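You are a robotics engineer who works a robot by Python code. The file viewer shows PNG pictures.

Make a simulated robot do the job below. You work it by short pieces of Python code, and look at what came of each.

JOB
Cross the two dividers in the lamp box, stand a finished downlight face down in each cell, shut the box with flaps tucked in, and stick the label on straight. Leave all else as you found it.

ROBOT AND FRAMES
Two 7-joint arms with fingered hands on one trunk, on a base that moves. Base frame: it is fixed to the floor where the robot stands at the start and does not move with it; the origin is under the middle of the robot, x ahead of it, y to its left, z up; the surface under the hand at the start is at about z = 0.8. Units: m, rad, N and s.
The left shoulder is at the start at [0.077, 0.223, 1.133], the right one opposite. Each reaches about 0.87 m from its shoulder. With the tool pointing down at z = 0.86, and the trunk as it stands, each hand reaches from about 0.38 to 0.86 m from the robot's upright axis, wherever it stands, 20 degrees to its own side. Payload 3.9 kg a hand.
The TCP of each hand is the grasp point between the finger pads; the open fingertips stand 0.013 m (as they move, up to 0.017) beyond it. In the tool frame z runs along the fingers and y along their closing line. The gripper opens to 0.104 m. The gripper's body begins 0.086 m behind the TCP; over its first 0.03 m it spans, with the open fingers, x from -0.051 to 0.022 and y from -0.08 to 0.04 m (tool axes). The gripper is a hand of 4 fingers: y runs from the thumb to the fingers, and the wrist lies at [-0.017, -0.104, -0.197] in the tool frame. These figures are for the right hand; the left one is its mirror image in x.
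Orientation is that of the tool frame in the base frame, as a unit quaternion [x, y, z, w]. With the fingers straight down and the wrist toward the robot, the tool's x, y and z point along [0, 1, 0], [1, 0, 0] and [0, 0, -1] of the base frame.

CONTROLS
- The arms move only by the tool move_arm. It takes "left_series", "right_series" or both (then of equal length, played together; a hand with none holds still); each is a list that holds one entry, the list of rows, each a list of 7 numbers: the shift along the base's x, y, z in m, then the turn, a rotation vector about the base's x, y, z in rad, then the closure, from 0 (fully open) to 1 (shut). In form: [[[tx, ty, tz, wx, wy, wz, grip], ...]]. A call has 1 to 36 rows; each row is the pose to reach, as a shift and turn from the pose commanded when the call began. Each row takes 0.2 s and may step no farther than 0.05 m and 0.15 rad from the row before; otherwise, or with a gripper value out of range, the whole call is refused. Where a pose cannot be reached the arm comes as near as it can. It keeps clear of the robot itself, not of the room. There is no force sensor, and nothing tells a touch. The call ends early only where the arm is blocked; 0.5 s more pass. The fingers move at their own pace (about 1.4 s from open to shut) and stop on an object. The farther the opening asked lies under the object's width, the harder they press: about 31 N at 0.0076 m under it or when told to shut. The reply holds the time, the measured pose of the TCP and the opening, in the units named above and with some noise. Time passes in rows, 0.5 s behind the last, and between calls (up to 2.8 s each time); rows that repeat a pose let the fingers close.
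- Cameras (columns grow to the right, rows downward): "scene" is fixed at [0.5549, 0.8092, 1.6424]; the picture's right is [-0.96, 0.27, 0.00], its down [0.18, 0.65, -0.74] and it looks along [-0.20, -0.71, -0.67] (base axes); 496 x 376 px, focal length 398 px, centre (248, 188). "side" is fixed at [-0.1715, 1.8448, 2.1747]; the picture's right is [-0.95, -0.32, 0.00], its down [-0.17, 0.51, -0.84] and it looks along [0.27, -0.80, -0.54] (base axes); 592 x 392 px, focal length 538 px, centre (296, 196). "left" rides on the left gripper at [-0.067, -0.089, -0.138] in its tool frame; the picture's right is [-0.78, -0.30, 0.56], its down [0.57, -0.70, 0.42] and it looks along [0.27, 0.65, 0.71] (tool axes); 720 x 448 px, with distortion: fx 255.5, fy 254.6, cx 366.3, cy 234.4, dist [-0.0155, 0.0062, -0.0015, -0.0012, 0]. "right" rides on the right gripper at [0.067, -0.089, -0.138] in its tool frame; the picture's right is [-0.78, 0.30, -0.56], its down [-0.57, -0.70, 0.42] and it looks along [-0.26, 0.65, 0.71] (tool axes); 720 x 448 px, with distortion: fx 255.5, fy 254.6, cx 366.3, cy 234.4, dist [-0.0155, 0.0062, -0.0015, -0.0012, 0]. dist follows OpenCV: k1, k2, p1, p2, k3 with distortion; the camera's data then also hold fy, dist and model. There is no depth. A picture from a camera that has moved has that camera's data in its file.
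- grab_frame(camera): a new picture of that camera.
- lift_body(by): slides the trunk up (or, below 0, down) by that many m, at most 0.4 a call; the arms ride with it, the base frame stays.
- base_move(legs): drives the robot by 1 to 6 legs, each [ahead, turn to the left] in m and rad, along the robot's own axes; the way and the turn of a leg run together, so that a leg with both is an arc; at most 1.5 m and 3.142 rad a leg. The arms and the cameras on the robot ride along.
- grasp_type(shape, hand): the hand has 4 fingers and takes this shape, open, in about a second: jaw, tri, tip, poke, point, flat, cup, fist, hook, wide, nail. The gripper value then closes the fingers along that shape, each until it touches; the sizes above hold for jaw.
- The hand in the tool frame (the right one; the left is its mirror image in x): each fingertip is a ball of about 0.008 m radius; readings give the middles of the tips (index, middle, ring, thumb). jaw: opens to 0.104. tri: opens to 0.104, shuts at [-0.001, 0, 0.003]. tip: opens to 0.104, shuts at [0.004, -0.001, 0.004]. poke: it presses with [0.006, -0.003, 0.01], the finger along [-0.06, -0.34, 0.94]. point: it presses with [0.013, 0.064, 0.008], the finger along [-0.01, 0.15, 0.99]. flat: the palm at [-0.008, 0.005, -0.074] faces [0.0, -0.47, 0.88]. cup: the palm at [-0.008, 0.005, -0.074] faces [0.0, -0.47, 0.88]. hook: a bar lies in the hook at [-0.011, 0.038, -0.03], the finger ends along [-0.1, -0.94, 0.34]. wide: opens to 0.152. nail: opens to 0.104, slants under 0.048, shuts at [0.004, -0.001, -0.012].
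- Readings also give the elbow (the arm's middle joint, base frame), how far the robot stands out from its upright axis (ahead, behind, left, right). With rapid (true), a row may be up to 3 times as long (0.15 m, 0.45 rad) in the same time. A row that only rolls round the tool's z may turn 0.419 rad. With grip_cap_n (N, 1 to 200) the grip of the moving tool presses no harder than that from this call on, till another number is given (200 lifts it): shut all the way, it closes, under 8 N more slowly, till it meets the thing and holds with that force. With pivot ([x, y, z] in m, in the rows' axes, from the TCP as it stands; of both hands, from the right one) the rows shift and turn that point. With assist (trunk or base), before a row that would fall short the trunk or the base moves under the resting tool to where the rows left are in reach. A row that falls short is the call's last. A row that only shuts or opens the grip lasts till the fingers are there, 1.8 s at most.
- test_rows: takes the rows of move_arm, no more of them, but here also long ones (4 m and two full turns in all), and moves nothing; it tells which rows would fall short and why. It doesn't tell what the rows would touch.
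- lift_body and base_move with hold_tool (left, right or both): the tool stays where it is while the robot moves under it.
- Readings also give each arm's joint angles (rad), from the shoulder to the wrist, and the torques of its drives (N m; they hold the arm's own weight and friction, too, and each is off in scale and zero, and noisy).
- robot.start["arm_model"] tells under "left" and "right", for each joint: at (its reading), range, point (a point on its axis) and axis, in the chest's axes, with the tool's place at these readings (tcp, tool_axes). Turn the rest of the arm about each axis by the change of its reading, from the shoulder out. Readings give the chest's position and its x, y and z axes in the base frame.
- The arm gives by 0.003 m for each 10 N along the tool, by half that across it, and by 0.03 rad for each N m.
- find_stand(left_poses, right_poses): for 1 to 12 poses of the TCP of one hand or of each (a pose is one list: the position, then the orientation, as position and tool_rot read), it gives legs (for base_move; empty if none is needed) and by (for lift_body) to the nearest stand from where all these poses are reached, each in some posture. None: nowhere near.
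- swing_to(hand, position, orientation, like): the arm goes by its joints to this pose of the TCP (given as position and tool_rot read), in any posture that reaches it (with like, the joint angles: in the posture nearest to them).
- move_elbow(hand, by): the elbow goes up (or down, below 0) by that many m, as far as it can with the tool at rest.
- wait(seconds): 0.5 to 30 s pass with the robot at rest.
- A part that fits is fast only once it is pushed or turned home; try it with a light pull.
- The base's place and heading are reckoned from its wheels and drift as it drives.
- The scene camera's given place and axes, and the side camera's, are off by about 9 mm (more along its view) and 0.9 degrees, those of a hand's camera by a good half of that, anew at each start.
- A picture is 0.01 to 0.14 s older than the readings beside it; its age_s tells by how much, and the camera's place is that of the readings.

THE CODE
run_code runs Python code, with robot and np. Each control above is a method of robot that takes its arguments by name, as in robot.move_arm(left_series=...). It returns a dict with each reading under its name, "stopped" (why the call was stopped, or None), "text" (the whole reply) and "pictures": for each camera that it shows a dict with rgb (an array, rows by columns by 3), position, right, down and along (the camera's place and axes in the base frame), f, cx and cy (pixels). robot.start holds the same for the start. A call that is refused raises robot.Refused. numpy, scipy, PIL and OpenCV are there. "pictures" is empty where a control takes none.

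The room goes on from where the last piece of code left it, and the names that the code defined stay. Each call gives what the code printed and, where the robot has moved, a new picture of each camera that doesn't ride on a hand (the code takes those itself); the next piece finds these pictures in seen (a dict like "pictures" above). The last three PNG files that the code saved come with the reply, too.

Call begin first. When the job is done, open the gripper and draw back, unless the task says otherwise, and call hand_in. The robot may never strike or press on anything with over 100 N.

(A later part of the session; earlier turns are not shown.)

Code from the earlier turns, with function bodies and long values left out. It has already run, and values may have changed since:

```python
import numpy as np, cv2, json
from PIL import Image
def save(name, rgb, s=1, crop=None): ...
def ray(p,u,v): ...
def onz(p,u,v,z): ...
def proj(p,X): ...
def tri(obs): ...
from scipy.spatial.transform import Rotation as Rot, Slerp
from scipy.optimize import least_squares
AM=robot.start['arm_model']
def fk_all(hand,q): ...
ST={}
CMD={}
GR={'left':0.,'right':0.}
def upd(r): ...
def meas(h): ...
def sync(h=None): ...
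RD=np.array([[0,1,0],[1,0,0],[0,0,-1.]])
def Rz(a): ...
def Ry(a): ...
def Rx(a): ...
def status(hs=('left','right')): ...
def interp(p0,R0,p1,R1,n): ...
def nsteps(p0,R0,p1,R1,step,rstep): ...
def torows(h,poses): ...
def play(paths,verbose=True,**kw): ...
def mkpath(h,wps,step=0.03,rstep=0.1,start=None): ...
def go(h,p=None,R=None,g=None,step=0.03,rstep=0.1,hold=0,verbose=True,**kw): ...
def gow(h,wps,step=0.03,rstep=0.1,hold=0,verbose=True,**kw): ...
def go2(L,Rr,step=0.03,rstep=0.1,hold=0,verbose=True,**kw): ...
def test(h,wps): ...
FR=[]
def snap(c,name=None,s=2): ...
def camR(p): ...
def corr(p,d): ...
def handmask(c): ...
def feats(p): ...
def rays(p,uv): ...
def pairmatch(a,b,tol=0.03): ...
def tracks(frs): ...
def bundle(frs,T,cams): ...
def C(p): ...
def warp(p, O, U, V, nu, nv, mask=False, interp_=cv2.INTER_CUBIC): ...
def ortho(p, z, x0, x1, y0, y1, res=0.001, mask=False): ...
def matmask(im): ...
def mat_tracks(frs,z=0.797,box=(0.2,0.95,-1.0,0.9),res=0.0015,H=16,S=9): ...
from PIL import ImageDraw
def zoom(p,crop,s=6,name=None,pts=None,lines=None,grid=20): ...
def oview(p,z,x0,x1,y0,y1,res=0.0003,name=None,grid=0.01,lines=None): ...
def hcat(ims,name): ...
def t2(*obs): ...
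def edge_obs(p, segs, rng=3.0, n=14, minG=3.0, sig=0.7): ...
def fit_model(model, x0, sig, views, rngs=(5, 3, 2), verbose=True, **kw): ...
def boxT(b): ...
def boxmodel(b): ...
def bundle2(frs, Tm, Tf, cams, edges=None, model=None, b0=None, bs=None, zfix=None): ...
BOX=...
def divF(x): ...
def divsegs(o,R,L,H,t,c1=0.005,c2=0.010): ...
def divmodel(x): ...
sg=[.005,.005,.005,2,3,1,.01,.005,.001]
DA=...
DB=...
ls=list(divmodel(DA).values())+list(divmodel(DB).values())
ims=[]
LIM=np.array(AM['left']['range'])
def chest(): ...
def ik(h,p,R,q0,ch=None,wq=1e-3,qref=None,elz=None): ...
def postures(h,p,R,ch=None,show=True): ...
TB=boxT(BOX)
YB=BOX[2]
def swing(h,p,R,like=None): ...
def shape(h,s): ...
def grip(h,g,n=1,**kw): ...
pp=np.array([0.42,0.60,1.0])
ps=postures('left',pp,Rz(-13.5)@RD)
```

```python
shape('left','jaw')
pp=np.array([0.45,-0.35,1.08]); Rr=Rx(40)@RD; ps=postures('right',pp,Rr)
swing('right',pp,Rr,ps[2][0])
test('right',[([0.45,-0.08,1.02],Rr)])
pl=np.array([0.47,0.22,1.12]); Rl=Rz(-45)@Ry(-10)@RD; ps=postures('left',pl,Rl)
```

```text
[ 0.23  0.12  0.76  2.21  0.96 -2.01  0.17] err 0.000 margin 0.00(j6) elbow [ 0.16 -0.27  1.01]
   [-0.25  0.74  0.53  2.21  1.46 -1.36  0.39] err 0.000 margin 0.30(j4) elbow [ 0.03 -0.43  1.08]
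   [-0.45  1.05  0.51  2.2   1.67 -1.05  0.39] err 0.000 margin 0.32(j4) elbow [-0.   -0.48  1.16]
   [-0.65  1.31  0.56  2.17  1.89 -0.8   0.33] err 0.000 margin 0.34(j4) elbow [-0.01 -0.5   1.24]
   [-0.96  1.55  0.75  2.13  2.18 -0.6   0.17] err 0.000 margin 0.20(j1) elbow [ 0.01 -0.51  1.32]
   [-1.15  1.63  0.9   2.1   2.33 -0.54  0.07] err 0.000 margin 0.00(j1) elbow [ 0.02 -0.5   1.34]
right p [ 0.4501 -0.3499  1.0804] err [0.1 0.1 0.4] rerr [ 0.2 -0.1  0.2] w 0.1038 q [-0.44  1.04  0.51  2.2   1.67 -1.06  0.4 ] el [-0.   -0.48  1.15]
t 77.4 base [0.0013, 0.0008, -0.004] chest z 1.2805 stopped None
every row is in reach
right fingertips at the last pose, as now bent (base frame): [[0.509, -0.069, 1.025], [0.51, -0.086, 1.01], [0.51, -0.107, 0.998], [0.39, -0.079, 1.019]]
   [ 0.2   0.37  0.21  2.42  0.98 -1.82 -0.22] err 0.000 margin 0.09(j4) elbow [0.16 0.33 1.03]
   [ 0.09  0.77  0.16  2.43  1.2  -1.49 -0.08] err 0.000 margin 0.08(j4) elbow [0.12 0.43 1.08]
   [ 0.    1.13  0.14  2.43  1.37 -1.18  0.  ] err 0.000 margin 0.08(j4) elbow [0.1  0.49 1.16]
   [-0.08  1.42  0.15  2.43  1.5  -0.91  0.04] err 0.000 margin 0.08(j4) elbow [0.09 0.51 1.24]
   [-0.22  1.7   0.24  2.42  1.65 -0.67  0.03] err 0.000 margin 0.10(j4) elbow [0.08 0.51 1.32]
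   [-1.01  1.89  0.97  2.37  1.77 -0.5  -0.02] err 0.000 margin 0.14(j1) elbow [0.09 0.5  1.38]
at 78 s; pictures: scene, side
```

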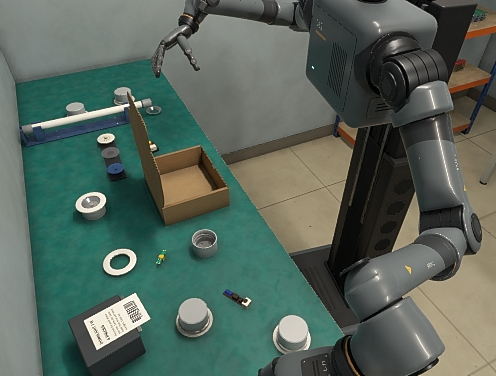

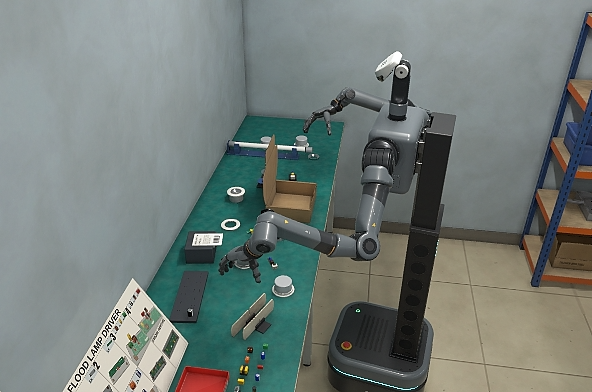

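```python
pl=np.array([0.48,0.16,1.08]); Rl=Rz(-70)@RD; ps=postures('left',pl,Rl)
go('left',[0.45,0.45,1.10],Rz(-20)@RD)
swing('left',[0.48,0.25,1.10],Rl,postures('left',[0.48,0.25,1.10],Rl,show=False)[1][0])
go('left',pl,Rl)
go('right',[0.44,-0.07,1.02],Rr)
def handview(f,h,xs=0.0):
    p,R=meas(h); res=0.0004
    im=Image.fromarray(warp(C(f),p+R@np.array([xs,0.10,-0.17]),-R[:,1]*res,R[:,2]*res,int(0.22/res),int(0.2/res))); dr=ImageDraw.Draw(im)
    for y in np.arange(-0.1,0.101,0.02): c=(0.1-y)/res; dr.line([(c,0),(c,im.height)],fill=(255,255,0) if abs(y)<1e-6 else (120,120,0)); dr.text((c+2,2),f'{y*1000:.0f}',fill='yellow')
    for z in np.arange(-0.16,0.021,0.02): r=(z+0.17)/res; dr.line([(0,r),(im.width,r)],fill=(255,255,0) if abs(z)<1e-6 else (120,120,0)); dr.text((2,r+2),f'{z*1000:.0f}',fill='yellow')
    return im
ims=[]
for g in (0.3,0.75,1.0):
    grip('right',g); f=snap('left'); ims.append(handview(f,'right',0.005))
hcat(ims,'a.png'); save('b.png',f['rgb'],2)
```

```text
[ 0.37  0.26  0.02  2.21  0.98 -2.01 -0.5 ] err 0.000 margin 0.00(j6) elbow [0.21 0.29 1.03]
   [ 0.35  0.68 -0.11  2.23  1.27 -1.68 -0.35] err 0.000 margin 0.29(j4) elbow [0.2  0.39 1.08]
   [ 0.41  1.05 -0.27  2.24  1.49 -1.36 -0.3 ] err 0.000 margin 0.28(j4) elbow [0.19 0.46 1.16]
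   [ 0.57  1.33 -0.49  2.25  1.66 -1.1  -0.3 ] err 0.000 margin 0.26(j4) elbow [0.19 0.49 1.24]
   [ 0.93  1.53 -0.9   2.26  1.82 -0.88 -0.34] err 0.000 margin 0.25(j4) elbow [0.19 0.49 1.31]
   [-1.15  2.31  1.13  2.09  2.27 -0.62 -0.61] err 0.000 margin 0.00(j1) elbow [0.19 0.44 1.41]
left p [0.4502 0.4498 1.1005] err [ 0.2 -0.2  0.5] rerr [0.  0.2 0.2] w 0.0937 q [-0.04  0.78  0.57  2.16  1.15 -1.69 -0.19] el [0.08 0.44 1.09]
t 81.7 base [0.0013, 0.0008, -0.004] chest z 1.2805 stopped None
left p [0.4807 0.25   1.0993] err [ 0.7  0.  -0.7] rerr [0.5 0.1 0. ] w 0.0937 q [ 0.27  1.03  0.04  2.15  1.61 -1.55 -0.49] el [0.16 0.47 1.15]
t 83.8 base [0.0013, 0.0008, -0.004] chest z 1.2809 stopped None
left p [0.4804 0.1606 1.0798] err [ 0.4  0.6 -0.2] rerr [0.  0.  0.1] w 0.0937 q [ 0.39  0.95 -0.21  2.24  1.43 -1.45 -0.3 ] el [0.2  0.45 1.14]
t 85.4 base [0.0013, 0.0008, -0.004] chest z 1.2809 stopped None
right p [ 0.4404 -0.0694  1.0196] err [ 0.4  0.6 -0.4] rerr [ 0.  -0.   0.1] w 0.1038 q [-0.16  0.51 -0.41  2.47  0.46 -1.14  0.94] el [ 0.05 -0.35  1.03]
t 88.8 base [0.0013, 0.0008, -0.004] chest z 1.2825 stopped None
g 0.3 w 0.0704 [[0.0111, 0.0423, 0.0036], [-0.0111, 0.0438, 0.0043], [-0.0322, 0.0451, 0.0004], [-0.0006, -0.042, 0.0025]]
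frame 27 left
g 0.75 w 0.0243 [[0.0082, 0.017, 0.0033], [-0.0108, 0.0187, 0.0032], [-0.0315, 0.0206, -0.0003], [0.0006, -0.015, 0.0014]]
frame 28 left
g 1.0 w 0.0 [[0.0068, 0.0044, 0.0026], [-0.0114, 0.0027, 0.003], [-0.0301, 0.0055, 0.0018], [-0.0008, -0.0031, 0.0017]]
frame 29 left
at 96 s; pictures: scene, side, a.png, b.png
```

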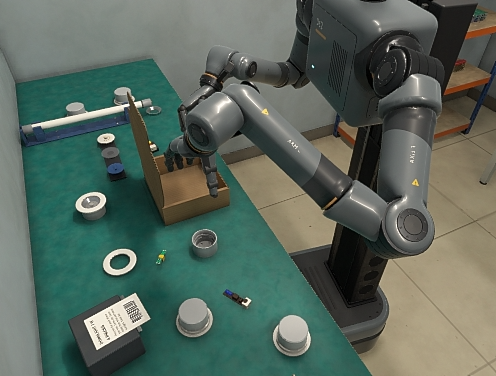

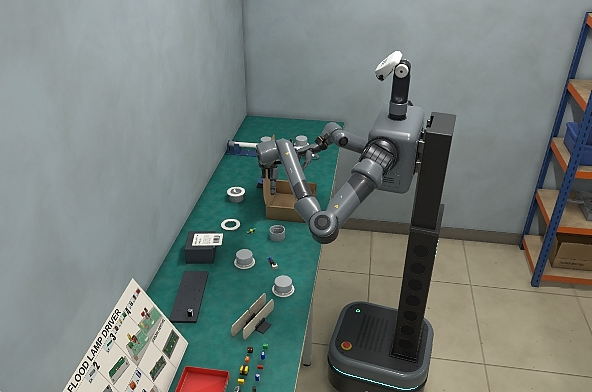

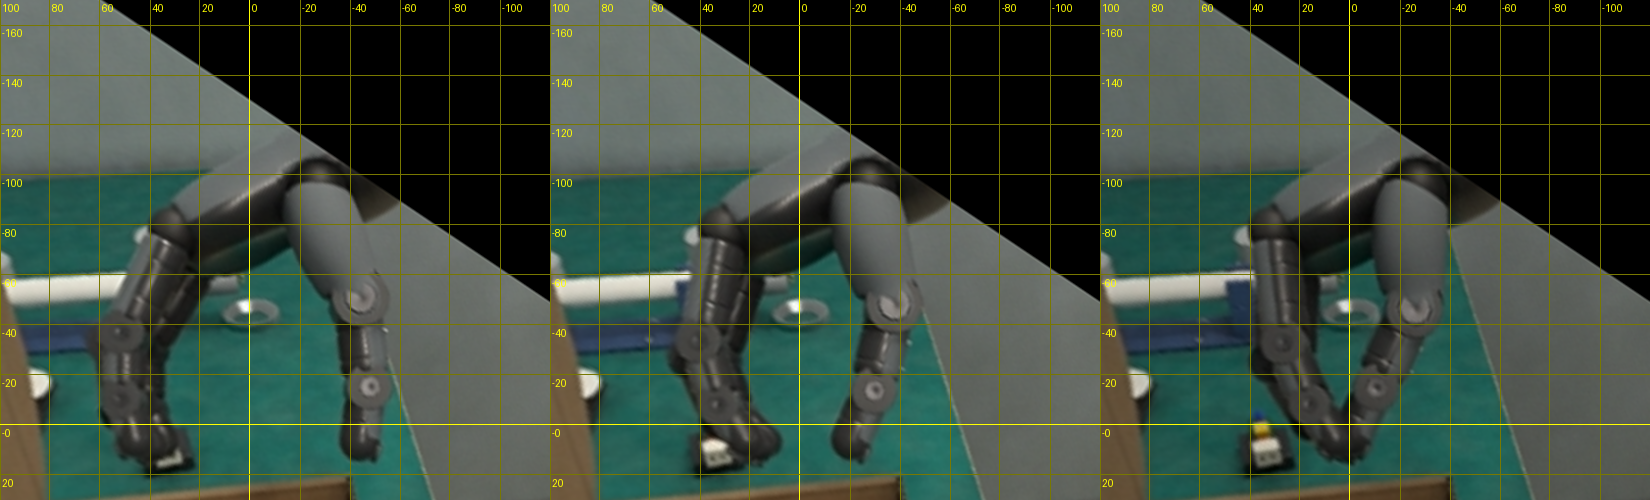

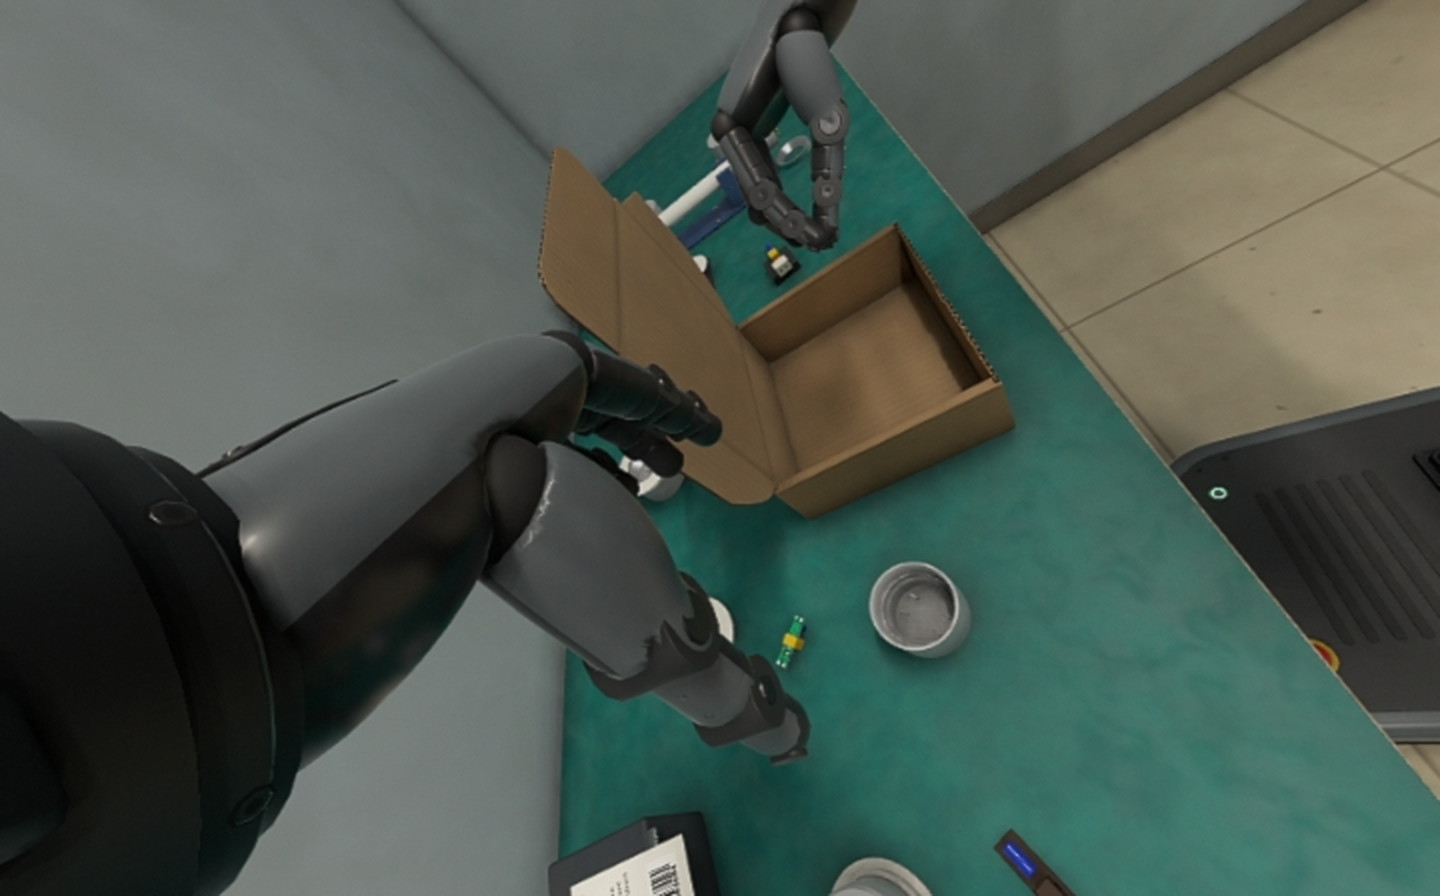

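```python
def circ(c,r,z,n=24):
    a=np.linspace(0,2*np.pi,n+1); return np.c_[c[0]+r*np.cos(a),c[1]+r*np.sin(a),np.full(n+1,z)]
def lampmodel(x):
    # cx,cy,rbody,ztop,rflange,zflange
    M={}
    for nm,r,z in(('t',x[2],x[3]),('f',x[4],x[5])):
        c=circ(x,r/np.cos(np.pi/36*0.8),z,36)
        for i in range(36): M[nm+str(i)]=(c[i],c[i+1])
    return M
def lampviews(x,fs):
    V=[]
    for f in fs:
        o=C(f)['position']; az=np.arctan2(o[1]-x[1],o[0]-x[0]); ks=[]
        for i in range(36):
            cs=np.cos((i+0.5)*np.pi/18-az)
            if cs<-0.1: ks.append('t%d'%i)
            if cs>-0.1: ks.append('f%d'%i)
        V.append((f,ks))
    return V
print(t2((3,997,512),(24,1052,222),(11,1255,707),(7,1057,270)))
x=[0.548,0.322,0.032,0.84,0.0425,0.80]
L1=fit_model(lampmodel,x,[.01,.01,.005,.01,.005,.002],lampviews(x,[3,24,11,7,6]),rngs=(6,4,2,1.5),n=2)
x=[0.345,0.425,*L1[2:]]
L2=fit_model(lampmodel,x,[.01,.01,.005,.01,.005,.002],lampviews(x,[24,7,6,4]),rngs=(8,5,3,1.5),n=2)
ls=[circ(x,x[2],x[3],36) for x in(L1,L2)]+[circ(x,x[4],x[5],36) for x in(L1,L2)]
hcat([zoom(24,(565,205,705,315),5,lines=ls),zoom(7,(590,110,720,220),5,lines=ls)],'a.png')
# lid face, rectified
o=TB(0.095,0.19,0.34); R=Rz(YB); res=0.0005
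ims=[]
for f in(0,1):
    im=Image.fromarray(warp(C(f),o,-R[:,1]*res,-R[:,2]*res,int(0.38/res),int(0.30/res))); dr=ImageDraw.Draw(im)
    for y in np.arange(-0.18,0.181,0.02): c=(0.19-y)/res; dr.line([(c,0),(c,10)],fill='yellow'); dr.text((c-8,12),f'{y*1000:.0f}',fill='yellow')
    for z in np.arange(0.06,0.34,0.02): r=(0.34-z)/res; dr.line([(0,r),(10,r)],fill='yellow'); dr.text((12,r-5),f'{z*1000:.0f}',fill='yellow')
    ims.append(im)
hcat(ims,'b.png')
```

```text
(array([0.5397, 0.3211, 0.8358]), [0.0014759874422143827, 0.0007763808144773821, 0.0013989279384922046, 0.0011079929579654812])
fit [0.5401 0.3239 0.0313 0.8409 0.0409 0.8001] [(72, 0.06), (72, 0.17), (72, 0.09), (72, 0.11), (72, 0.11)]
fit [0.3422 0.4238 0.0313 0.8411 0.041  0.801 ] [(72, 0.25), (59, 0.18), (72, 0.07), (44, 0.24)]
at 96 s; pictures: a.png, b.png
```

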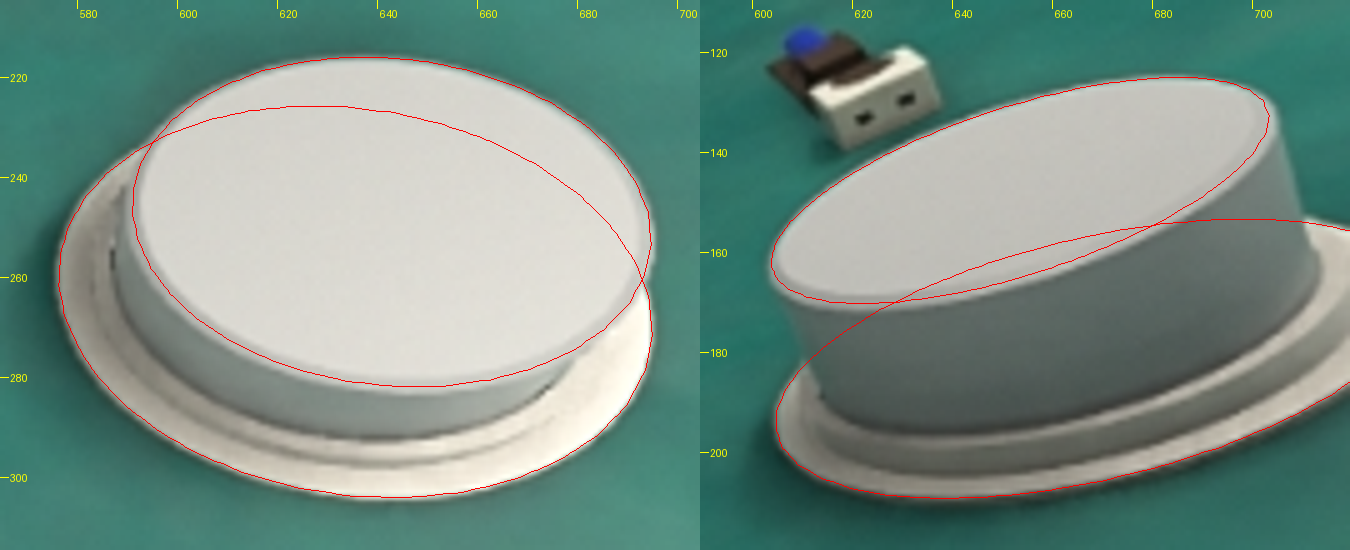

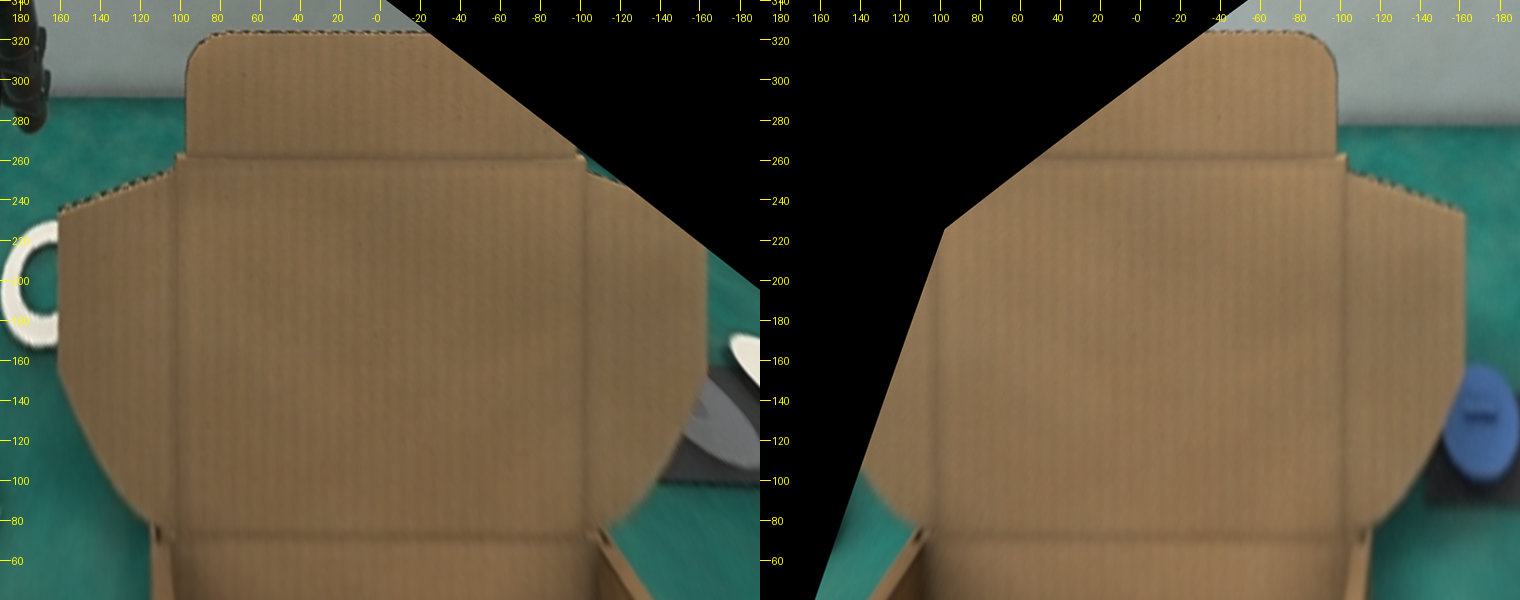

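```python
go('right',[0.42,-0.36,1.06],Rx(20)@RD,g=0.0)
go('left',[0.48,0.30,1.08],Rz(-50)@RD)
oA,RA=divF(DA); RgA=Rz(DA[3])@RD
pgA=oA+RA@np.array([0,0.022,-0.012])
pp=pgA+[0,0,0.12]
swing('left',pp,RgA,postures('left',pp,RgA,show=False)[1][0])
shape('left','tri'); grip('left',0.84,2)
go('left',pgA+[0,0,0.03],hold=1)
f=snap('left'); zoom(f,(250,180,620,420),4,'a.png',lines=list(divmodel(DA).values())+list(divmodel(DB).values()),pts=[meas('left')[0]+meas('left')[1]@np.array(t) for t in ST['left_fingertips']])
```

```text
right p [ 0.4192 -0.3588  1.0581] err [-0.8  1.2 -1.9] rerr [ 0.1  0.3 -0. ] w 0.0956 q [-0.11  0.37  0.52  2.4   0.92 -1.75  0.19] el [ 0.06 -0.34  1.02]
t 100.8 base [0.0013, 0.0008, -0.004] chest z 1.2807 stopped None
left p [0.4803 0.2997 1.08  ] err [ 0.3 -0.3  0. ] rerr [ 0.1  0.1 -0.1] w 0.0937 q [ 0.05  1.05  0.17  2.2   1.45 -1.42 -0.3 ] el [0.11 0.48 1.14]
t 102.7 base [0.0013, 0.0008, -0.004] chest z 1.2819 stopped None
left p [0.4041 0.6315 0.962 ] err [-0.7895 -0.0596 -1.3314] rerr [-0.  -0.2  0. ] w 0.0937 q [-0.12  0.74  0.7   1.59  1.13 -1.46 -0.72] el [0.06 0.43 1.08]
t 105.1 base [0.0013, 0.0008, -0.004] chest z 1.2823 stopped None
g 0.84 w 0.0161 [[-0.0076, 0.0169, 0.0038], [0.0108, 0.0168, 0.0043], [0.0308, -0.0062, -0.0536], [-0.0001, -0.0173, 0.0026]]
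left p [0.4046 0.6307 0.8719] err [-0.2895 -0.8596 -1.4314] rerr [0.3 0.1 0.1] w 0.0161 q [-0.1   0.67  0.62  1.43  1.09 -1.3  -0.87] el [0.06 0.42 1.07]
t 109.9 base [0.0013, 0.0008, -0.004] chest z 1.2823 stopped None
frame 30 left
at 111 s; pictures: scene, side, a.png
```

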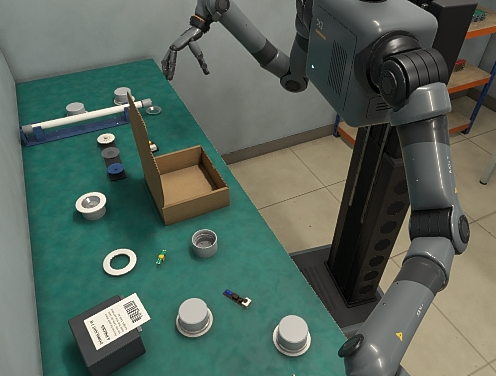

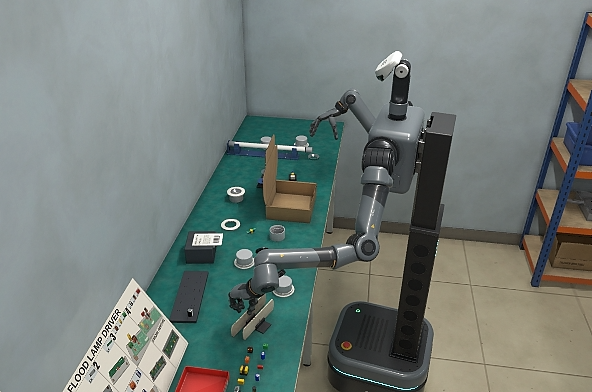

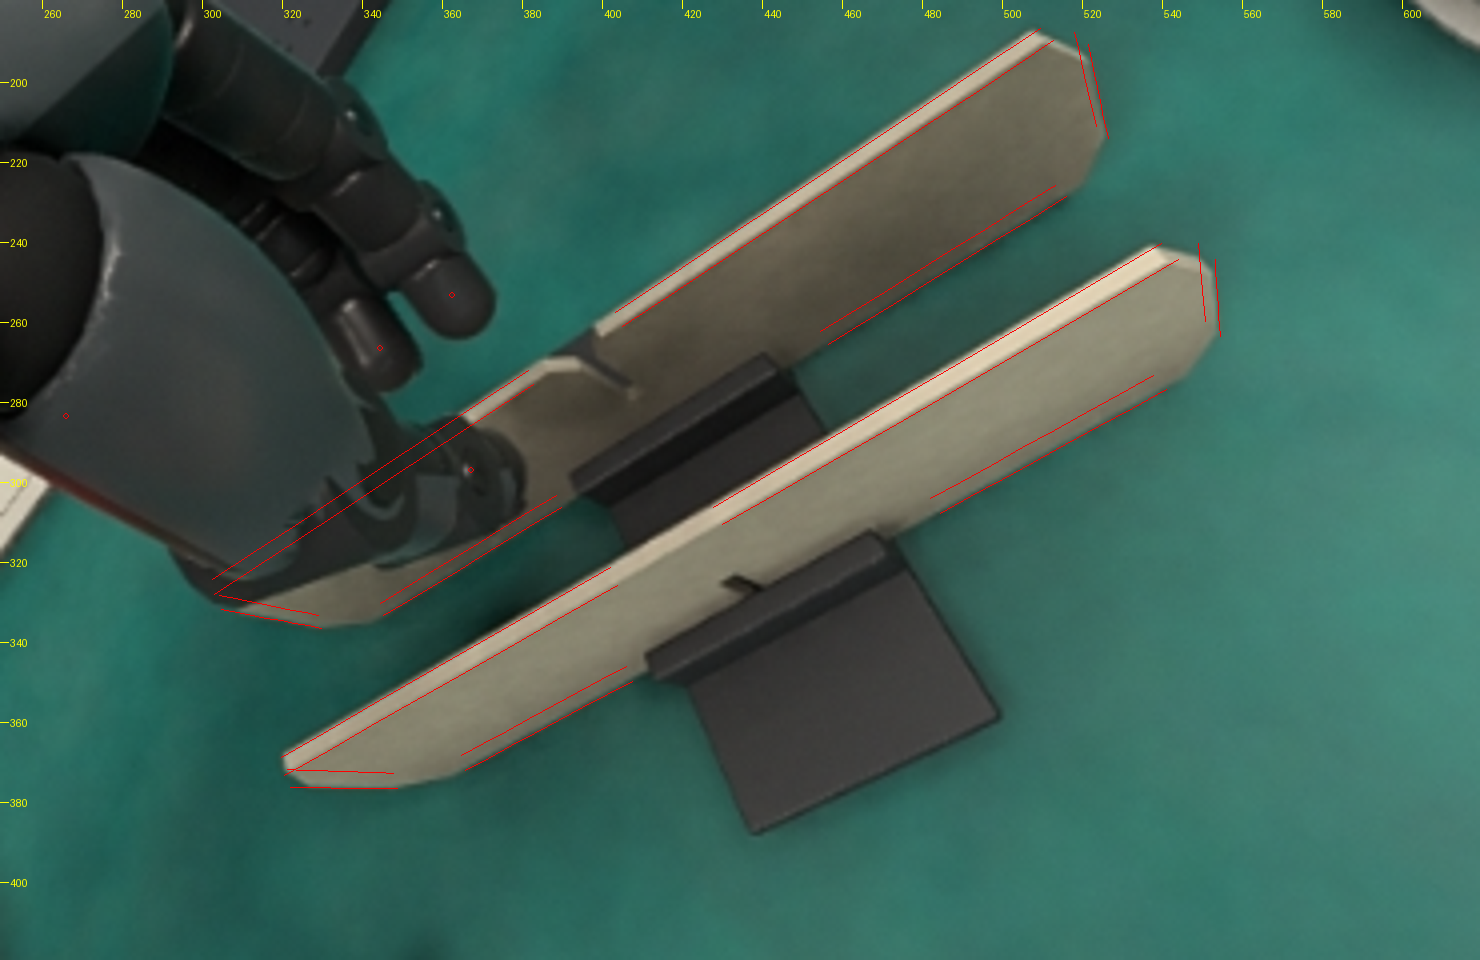

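```python
go('left',pgA+[0.0003,0.0005,0.002],step=0.008,hold=1)
grip('left',1.0,2,grip_cap_n=12)
f=snap('left'); zoom(f,(250,150,620,420),4,'a.png',lines=list(divmodel(DA).values())+list(divmodel(DB).values()),pts=[meas('left')[0]+meas('left')[1]@np.array(t) for t in ST['left_fingertips']])
status(['left'])
```

```text
left p [0.4058 0.6327 0.8458] err [0.6105 0.6404 0.4686] rerr [0.3 0.1 0.1] w 0.0161 q [-0.08  0.66  0.6   1.35  1.09 -1.26 -0.92] el [0.07 0.41 1.06]
t 113.7 base [0.0013, 0.0008, -0.004] chest z 1.2824 stopped None
g 1.0 w 0.0 [[-0.0074, 0.0064, 0.0035], [0.011, 0.0075, 0.0035], [0.0304, -0.0069, -0.0565], [0.0004, -0.007, 0.003]]
frame 31 left
left p [0.4056 0.6327 0.8456] err [0.4105 0.6404 0.2686] rerr [0.3 0.1 0.1] w 0.0 q [-0.08  0.66  0.6   1.35  1.09 -1.25 -0.92] el [0.07 0.41 1.06]
t 115.3 base [0.0013, 0.0008, -0.004] chest z 1.2823 stopped None
at 116 s; pictures: scene, side, a.png
```

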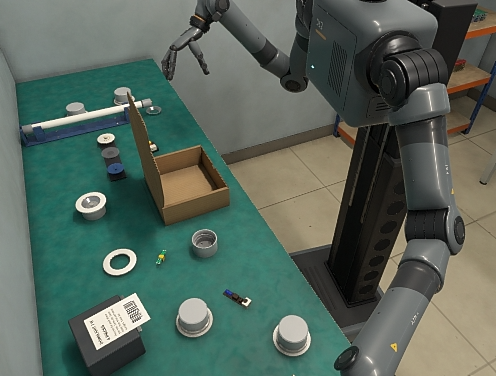

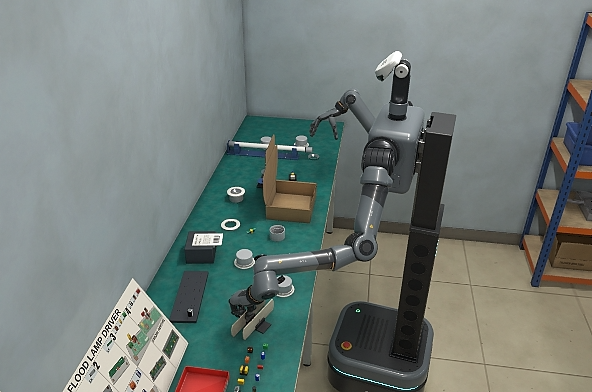

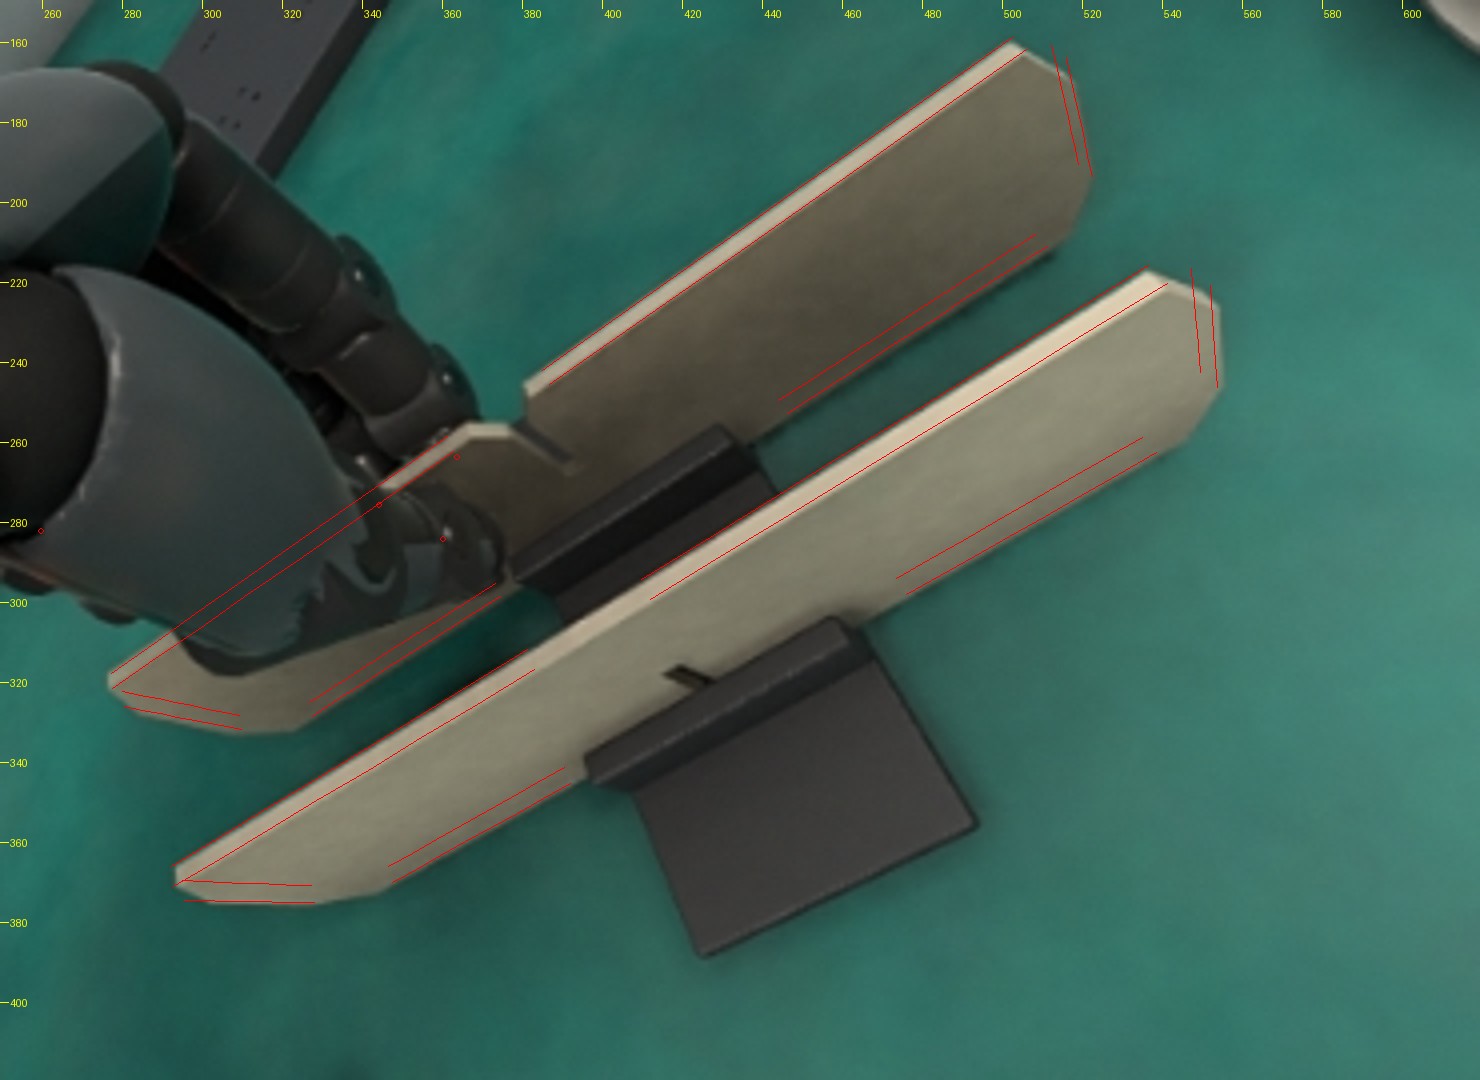

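```python
def inhand(h,o,R):
    p,Rt=meas(h); return Rt.T@(o-p),Rt.T@R
def fromhand(h,ih,pose=None):
    p,Rt=pose if pose else meas(h); return p+Rt@ih[0],Rt@ih[1]
def toX(o,R):
    a=Rot.from_matrix(R).as_euler('ZYX',degrees=True); return np.r_[o,a]
def nomask(f):
    f['mask']=np.full((448,720),255,np.uint8); return f
def shutmask(f):
    m=np.full((448,720),255,np.uint8)
    cv2.fillPoly(m,[np.array([(0,200),(280,160),(350,220),(380,270),(382,305),(310,325),(240,305),(130,448),(0,448)],np.int32)],0); f['mask']=m; return f
def fitdiv(x0,dims,views,sig=(.003,.003,.003,2,4,2),**kw):
    return fit_model(lambda x:divsegs(*divF(x),*dims),x0,sig,views,**kw)
dimA=(0.1977,0.0518,0.0031); dimB=(0.1778,0.0518,0.0031)
KS=['ftop1','ftop2','ntop1','ntop2','nbot1','nbot2','nend1','fend2']
x=fitdiv(DA[:6],dimA,[(shutmask(FR[31]),KS)],rngs=(3,2,1.5))
IH0=inhand('left',*divF(x))
go('left',CMD['left'][0]+[0,0,0.03],step=0.006,verbose=False)
go('left',CMD['left'][0]+[0,0,0.07],step=0.02,hold=1)
f=shutmask(snap('left')); x0=toX(*fromhand('left',IH0)); print(x0)
x=fitdiv(x0,dimA,[(f,KS)],rngs=(5,3,1.5)); IHA=inhand('left',*divF(x))
zoom(f,(250,130,620,420),4,'a.png',lines=list(divsegs(*divF(x),*dimA).values()))
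```

```text
fit [  0.3979   0.6087   0.8573 -13.0374   0.1537   0.881 ] [(76, 0.03)]
left p [0.4056 0.6324 0.9455] err [0.4105 0.3404 0.1686] rerr [0.3 0.1 0.1] w 0.0 q [-0.12  0.74  0.68  1.57  1.12 -1.43 -0.74] el [0.06 0.43 1.08]
t 121.0 base [0.0013, 0.0008, -0.004] chest z 1.2823 stopped None
frame 32 left
[  0.3979   0.6084   0.9572 -13.0374   0.1537   0.881 ]
fit [  0.3993   0.6078   0.9566 -13.4593   2.0656   0.16  ] [(76, 0.03)]
at 122 s; pictures: scene, side, a.png
```

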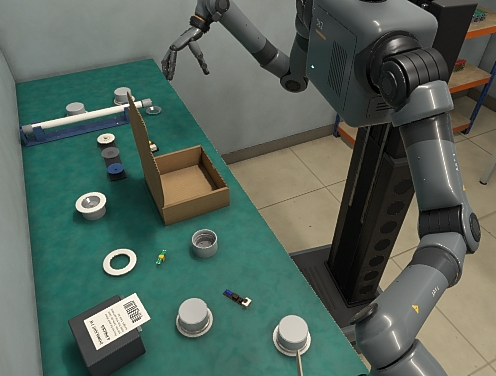

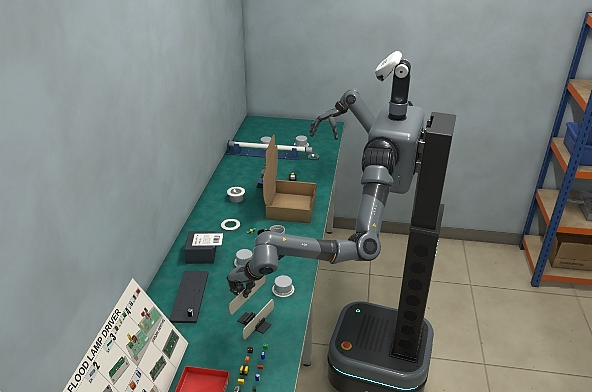

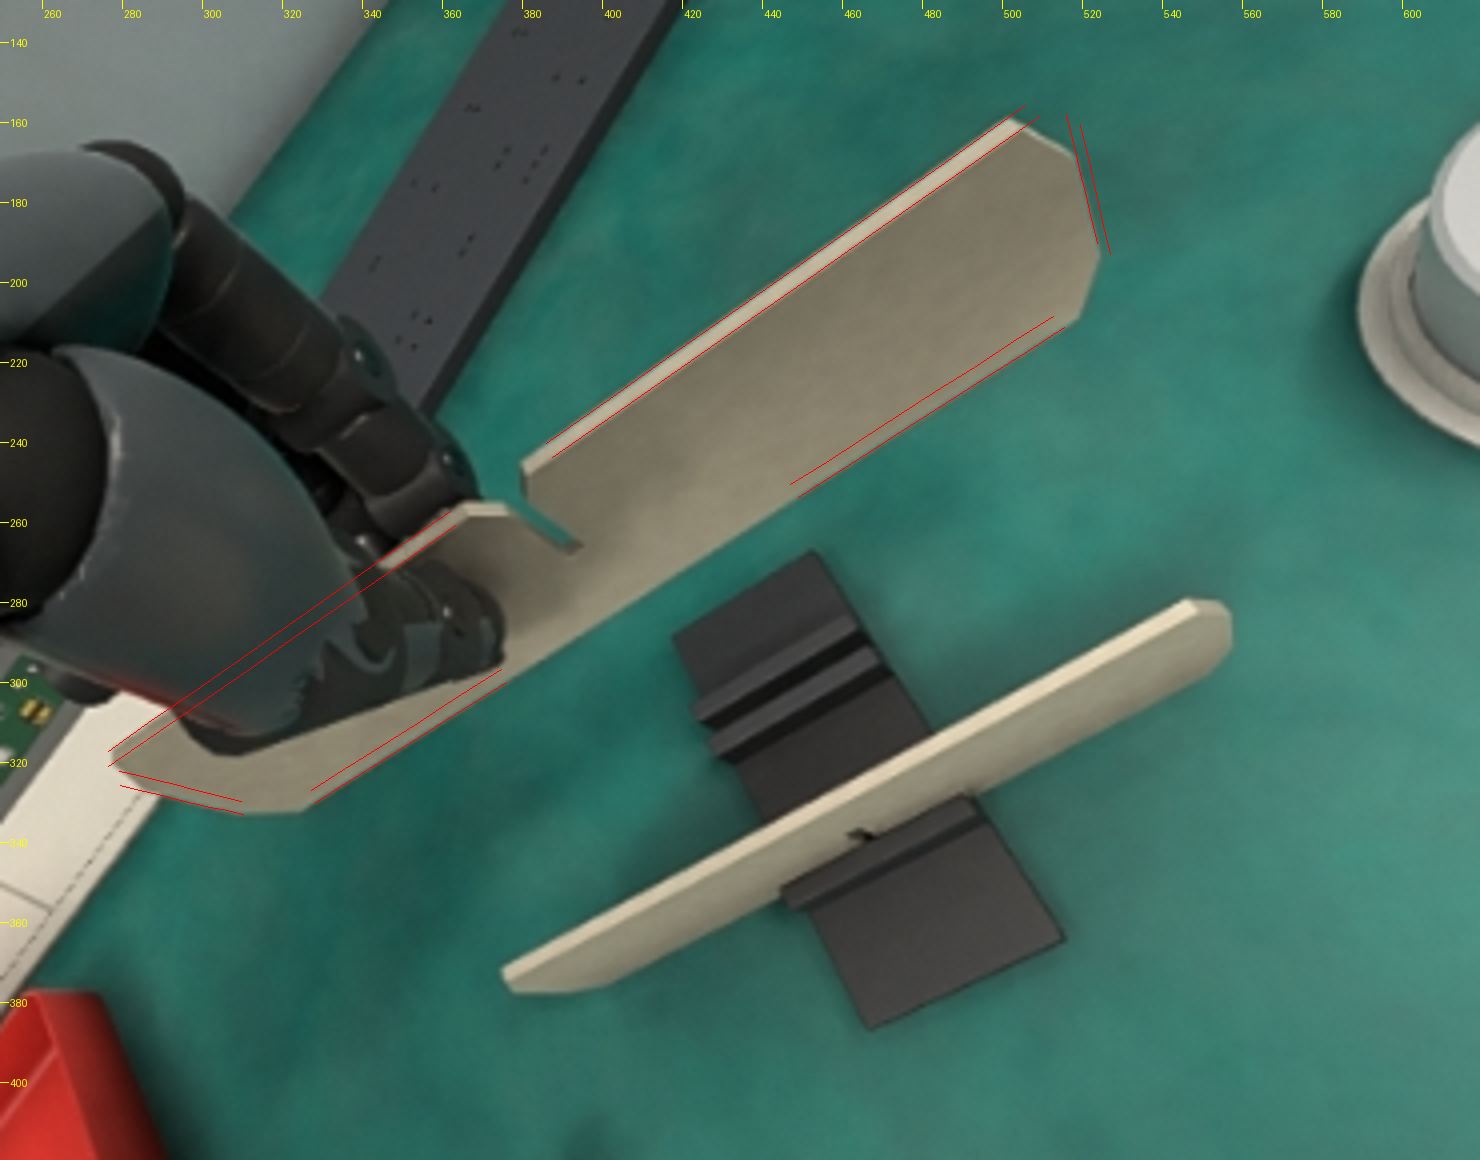

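```python
KS=['ftop1','ftop2','ntop1','ntop2','nbot1','nbot2','nend1','nend2']
x=fitdiv(x0,dimA,[(f,KS)],rngs=(5,3,1.5)); IHA=inhand('left',*divF(x))
gow('left',[([0.45,0.55,1.0],Rz(0)@RD),([0.52,0.36,1.0],Rz(YB)@RD)],step=0.025)
pp=np.array([0.50,0.25,1.0]); ps=postures('left',pp,Rz(YB)@RD)
go('left',pp)
```

```text
fit [  0.4004   0.6088   0.9555 -13.5003   2.3494   0.0997] [(78, 0.03)]
left p [0.5202 0.3611 1.0008] err [0.2 1.1 0.8] rerr [-0.   0.3 -0. ] w 0.0 q [ 0.04  0.46  0.07  2.13  0.31 -1.53  0.34] el [0.11 0.35 1.02]
t 127.0 base [0.0013, 0.0008, -0.004] chest z 1.2819 stopped None
   [ 0.04  0.52 -0.26  2.28  0.16 -1.59  0.66] err 0.000 margin 0.24(j4) elbow [0.11 0.36 1.03]
   [ 0.07  0.82 -0.36  2.31  0.32 -1.5   0.91] err 0.000 margin 0.20(j4) elbow [0.12 0.43 1.08]
   [ 0.18  1.16 -0.52  2.34  0.46 -1.35  1.18] err 0.000 margin 0.17(j4) elbow [0.13 0.48 1.16]
   [ 0.4   1.42 -0.79  2.37  0.54 -1.19  1.39] err 0.000 margin 0.15(j4) elbow [0.15 0.5  1.24]
   [-1.15  2.33  0.66  2.27  0.6  -0.76  1.89] err 0.000 margin 0.00(j1) elbow [0.19 0.45 1.4 ]
   [-1.15  2.33  0.66  2.27  0.6  -0.76  1.89] err 0.000 margin 0.00(j1) elbow [0.19 0.45 1.4 ]
left p [0.5    0.2501 1.0013] err [0.  0.1 1.3] rerr [-0.1  0.2 -0. ] w 0.0 q [ 0.04  0.36 -0.21  2.26  0.07 -1.63  0.53] el [0.11 0.32 1.01]
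t 129.3 base [0.0013, 0.0008, -0.004] chest z 1.2819 stopped None
at 130 s; pictures: scene, side
```

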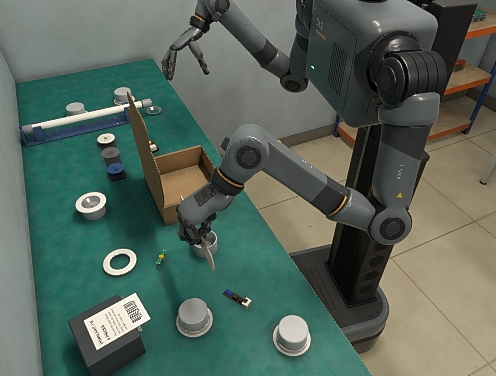

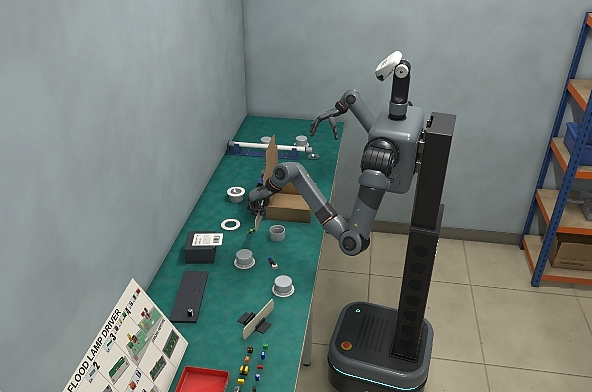

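```python
def toolfor(ih,o,R):
    Rt=R@ih[1].T; return o-Rt@ih[0],Rt
def testw(h,wps,step=0.03,rstep=0.1):
    ps=mkpath(h,wps,step,rstep)[:36]
    r=robot.test_rows(**{h+'_series':[torows(h,ps)]}); t=r['text'].split('\n')[0]; print(t); return 'every row' in t
RB=Rz(YB)
pA,RtA=toolfor(IHA,TB(0.002,0,0.003+0.0518+0.085),RB)
w=[(TB(0,0.20,0.17),RtA),(pA,RtA)]
if testw('left',w): gow('left',w,step=0.025,hold=1)
f=shutmask(snap('left')); g=snap('right')
x0=toX(*fromhand('left',IHA)); print(x0)
x=fitdiv(x0,dimA,[(f,KS)],rngs=(5,3,1.5))
zoom(f,(250,100,720,448),3,'a.png',lines=list(divsegs(*divF(x),*dimA).values())+list(boxmodel(BOX).values()))
zoom(g,(0,0,400,400),3,'b.png',lines=list(divsegs(*divF(x),*dimA).values())+list(boxmodel(BOX).values()))
```

```text
every row is in reach
left p [ 0.487  -0.0861  0.9273] err [-0.8097 -0.4048 -0.4658] rerr [-0.2  0.  -0.3] w 0.0 q [ 0.43  0.04 -1.03  1.68 -0.28 -1.66  1.27] el [0.2  0.2  1.02]
t 135.5 base [0.0013, 0.0008, -0.004] chest z 1.2819 stopped None
frame 33 left
frame 34 right
[ 0.491  -0.1099  0.9374  9.5396  0.0531 -0.2312]
fit [ 0.4912 -0.1091  0.9395  8.8031  3.5885  0.4739] [(64, 0.05)]
at 137 s; pictures: scene, side, a.png, b.png
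```

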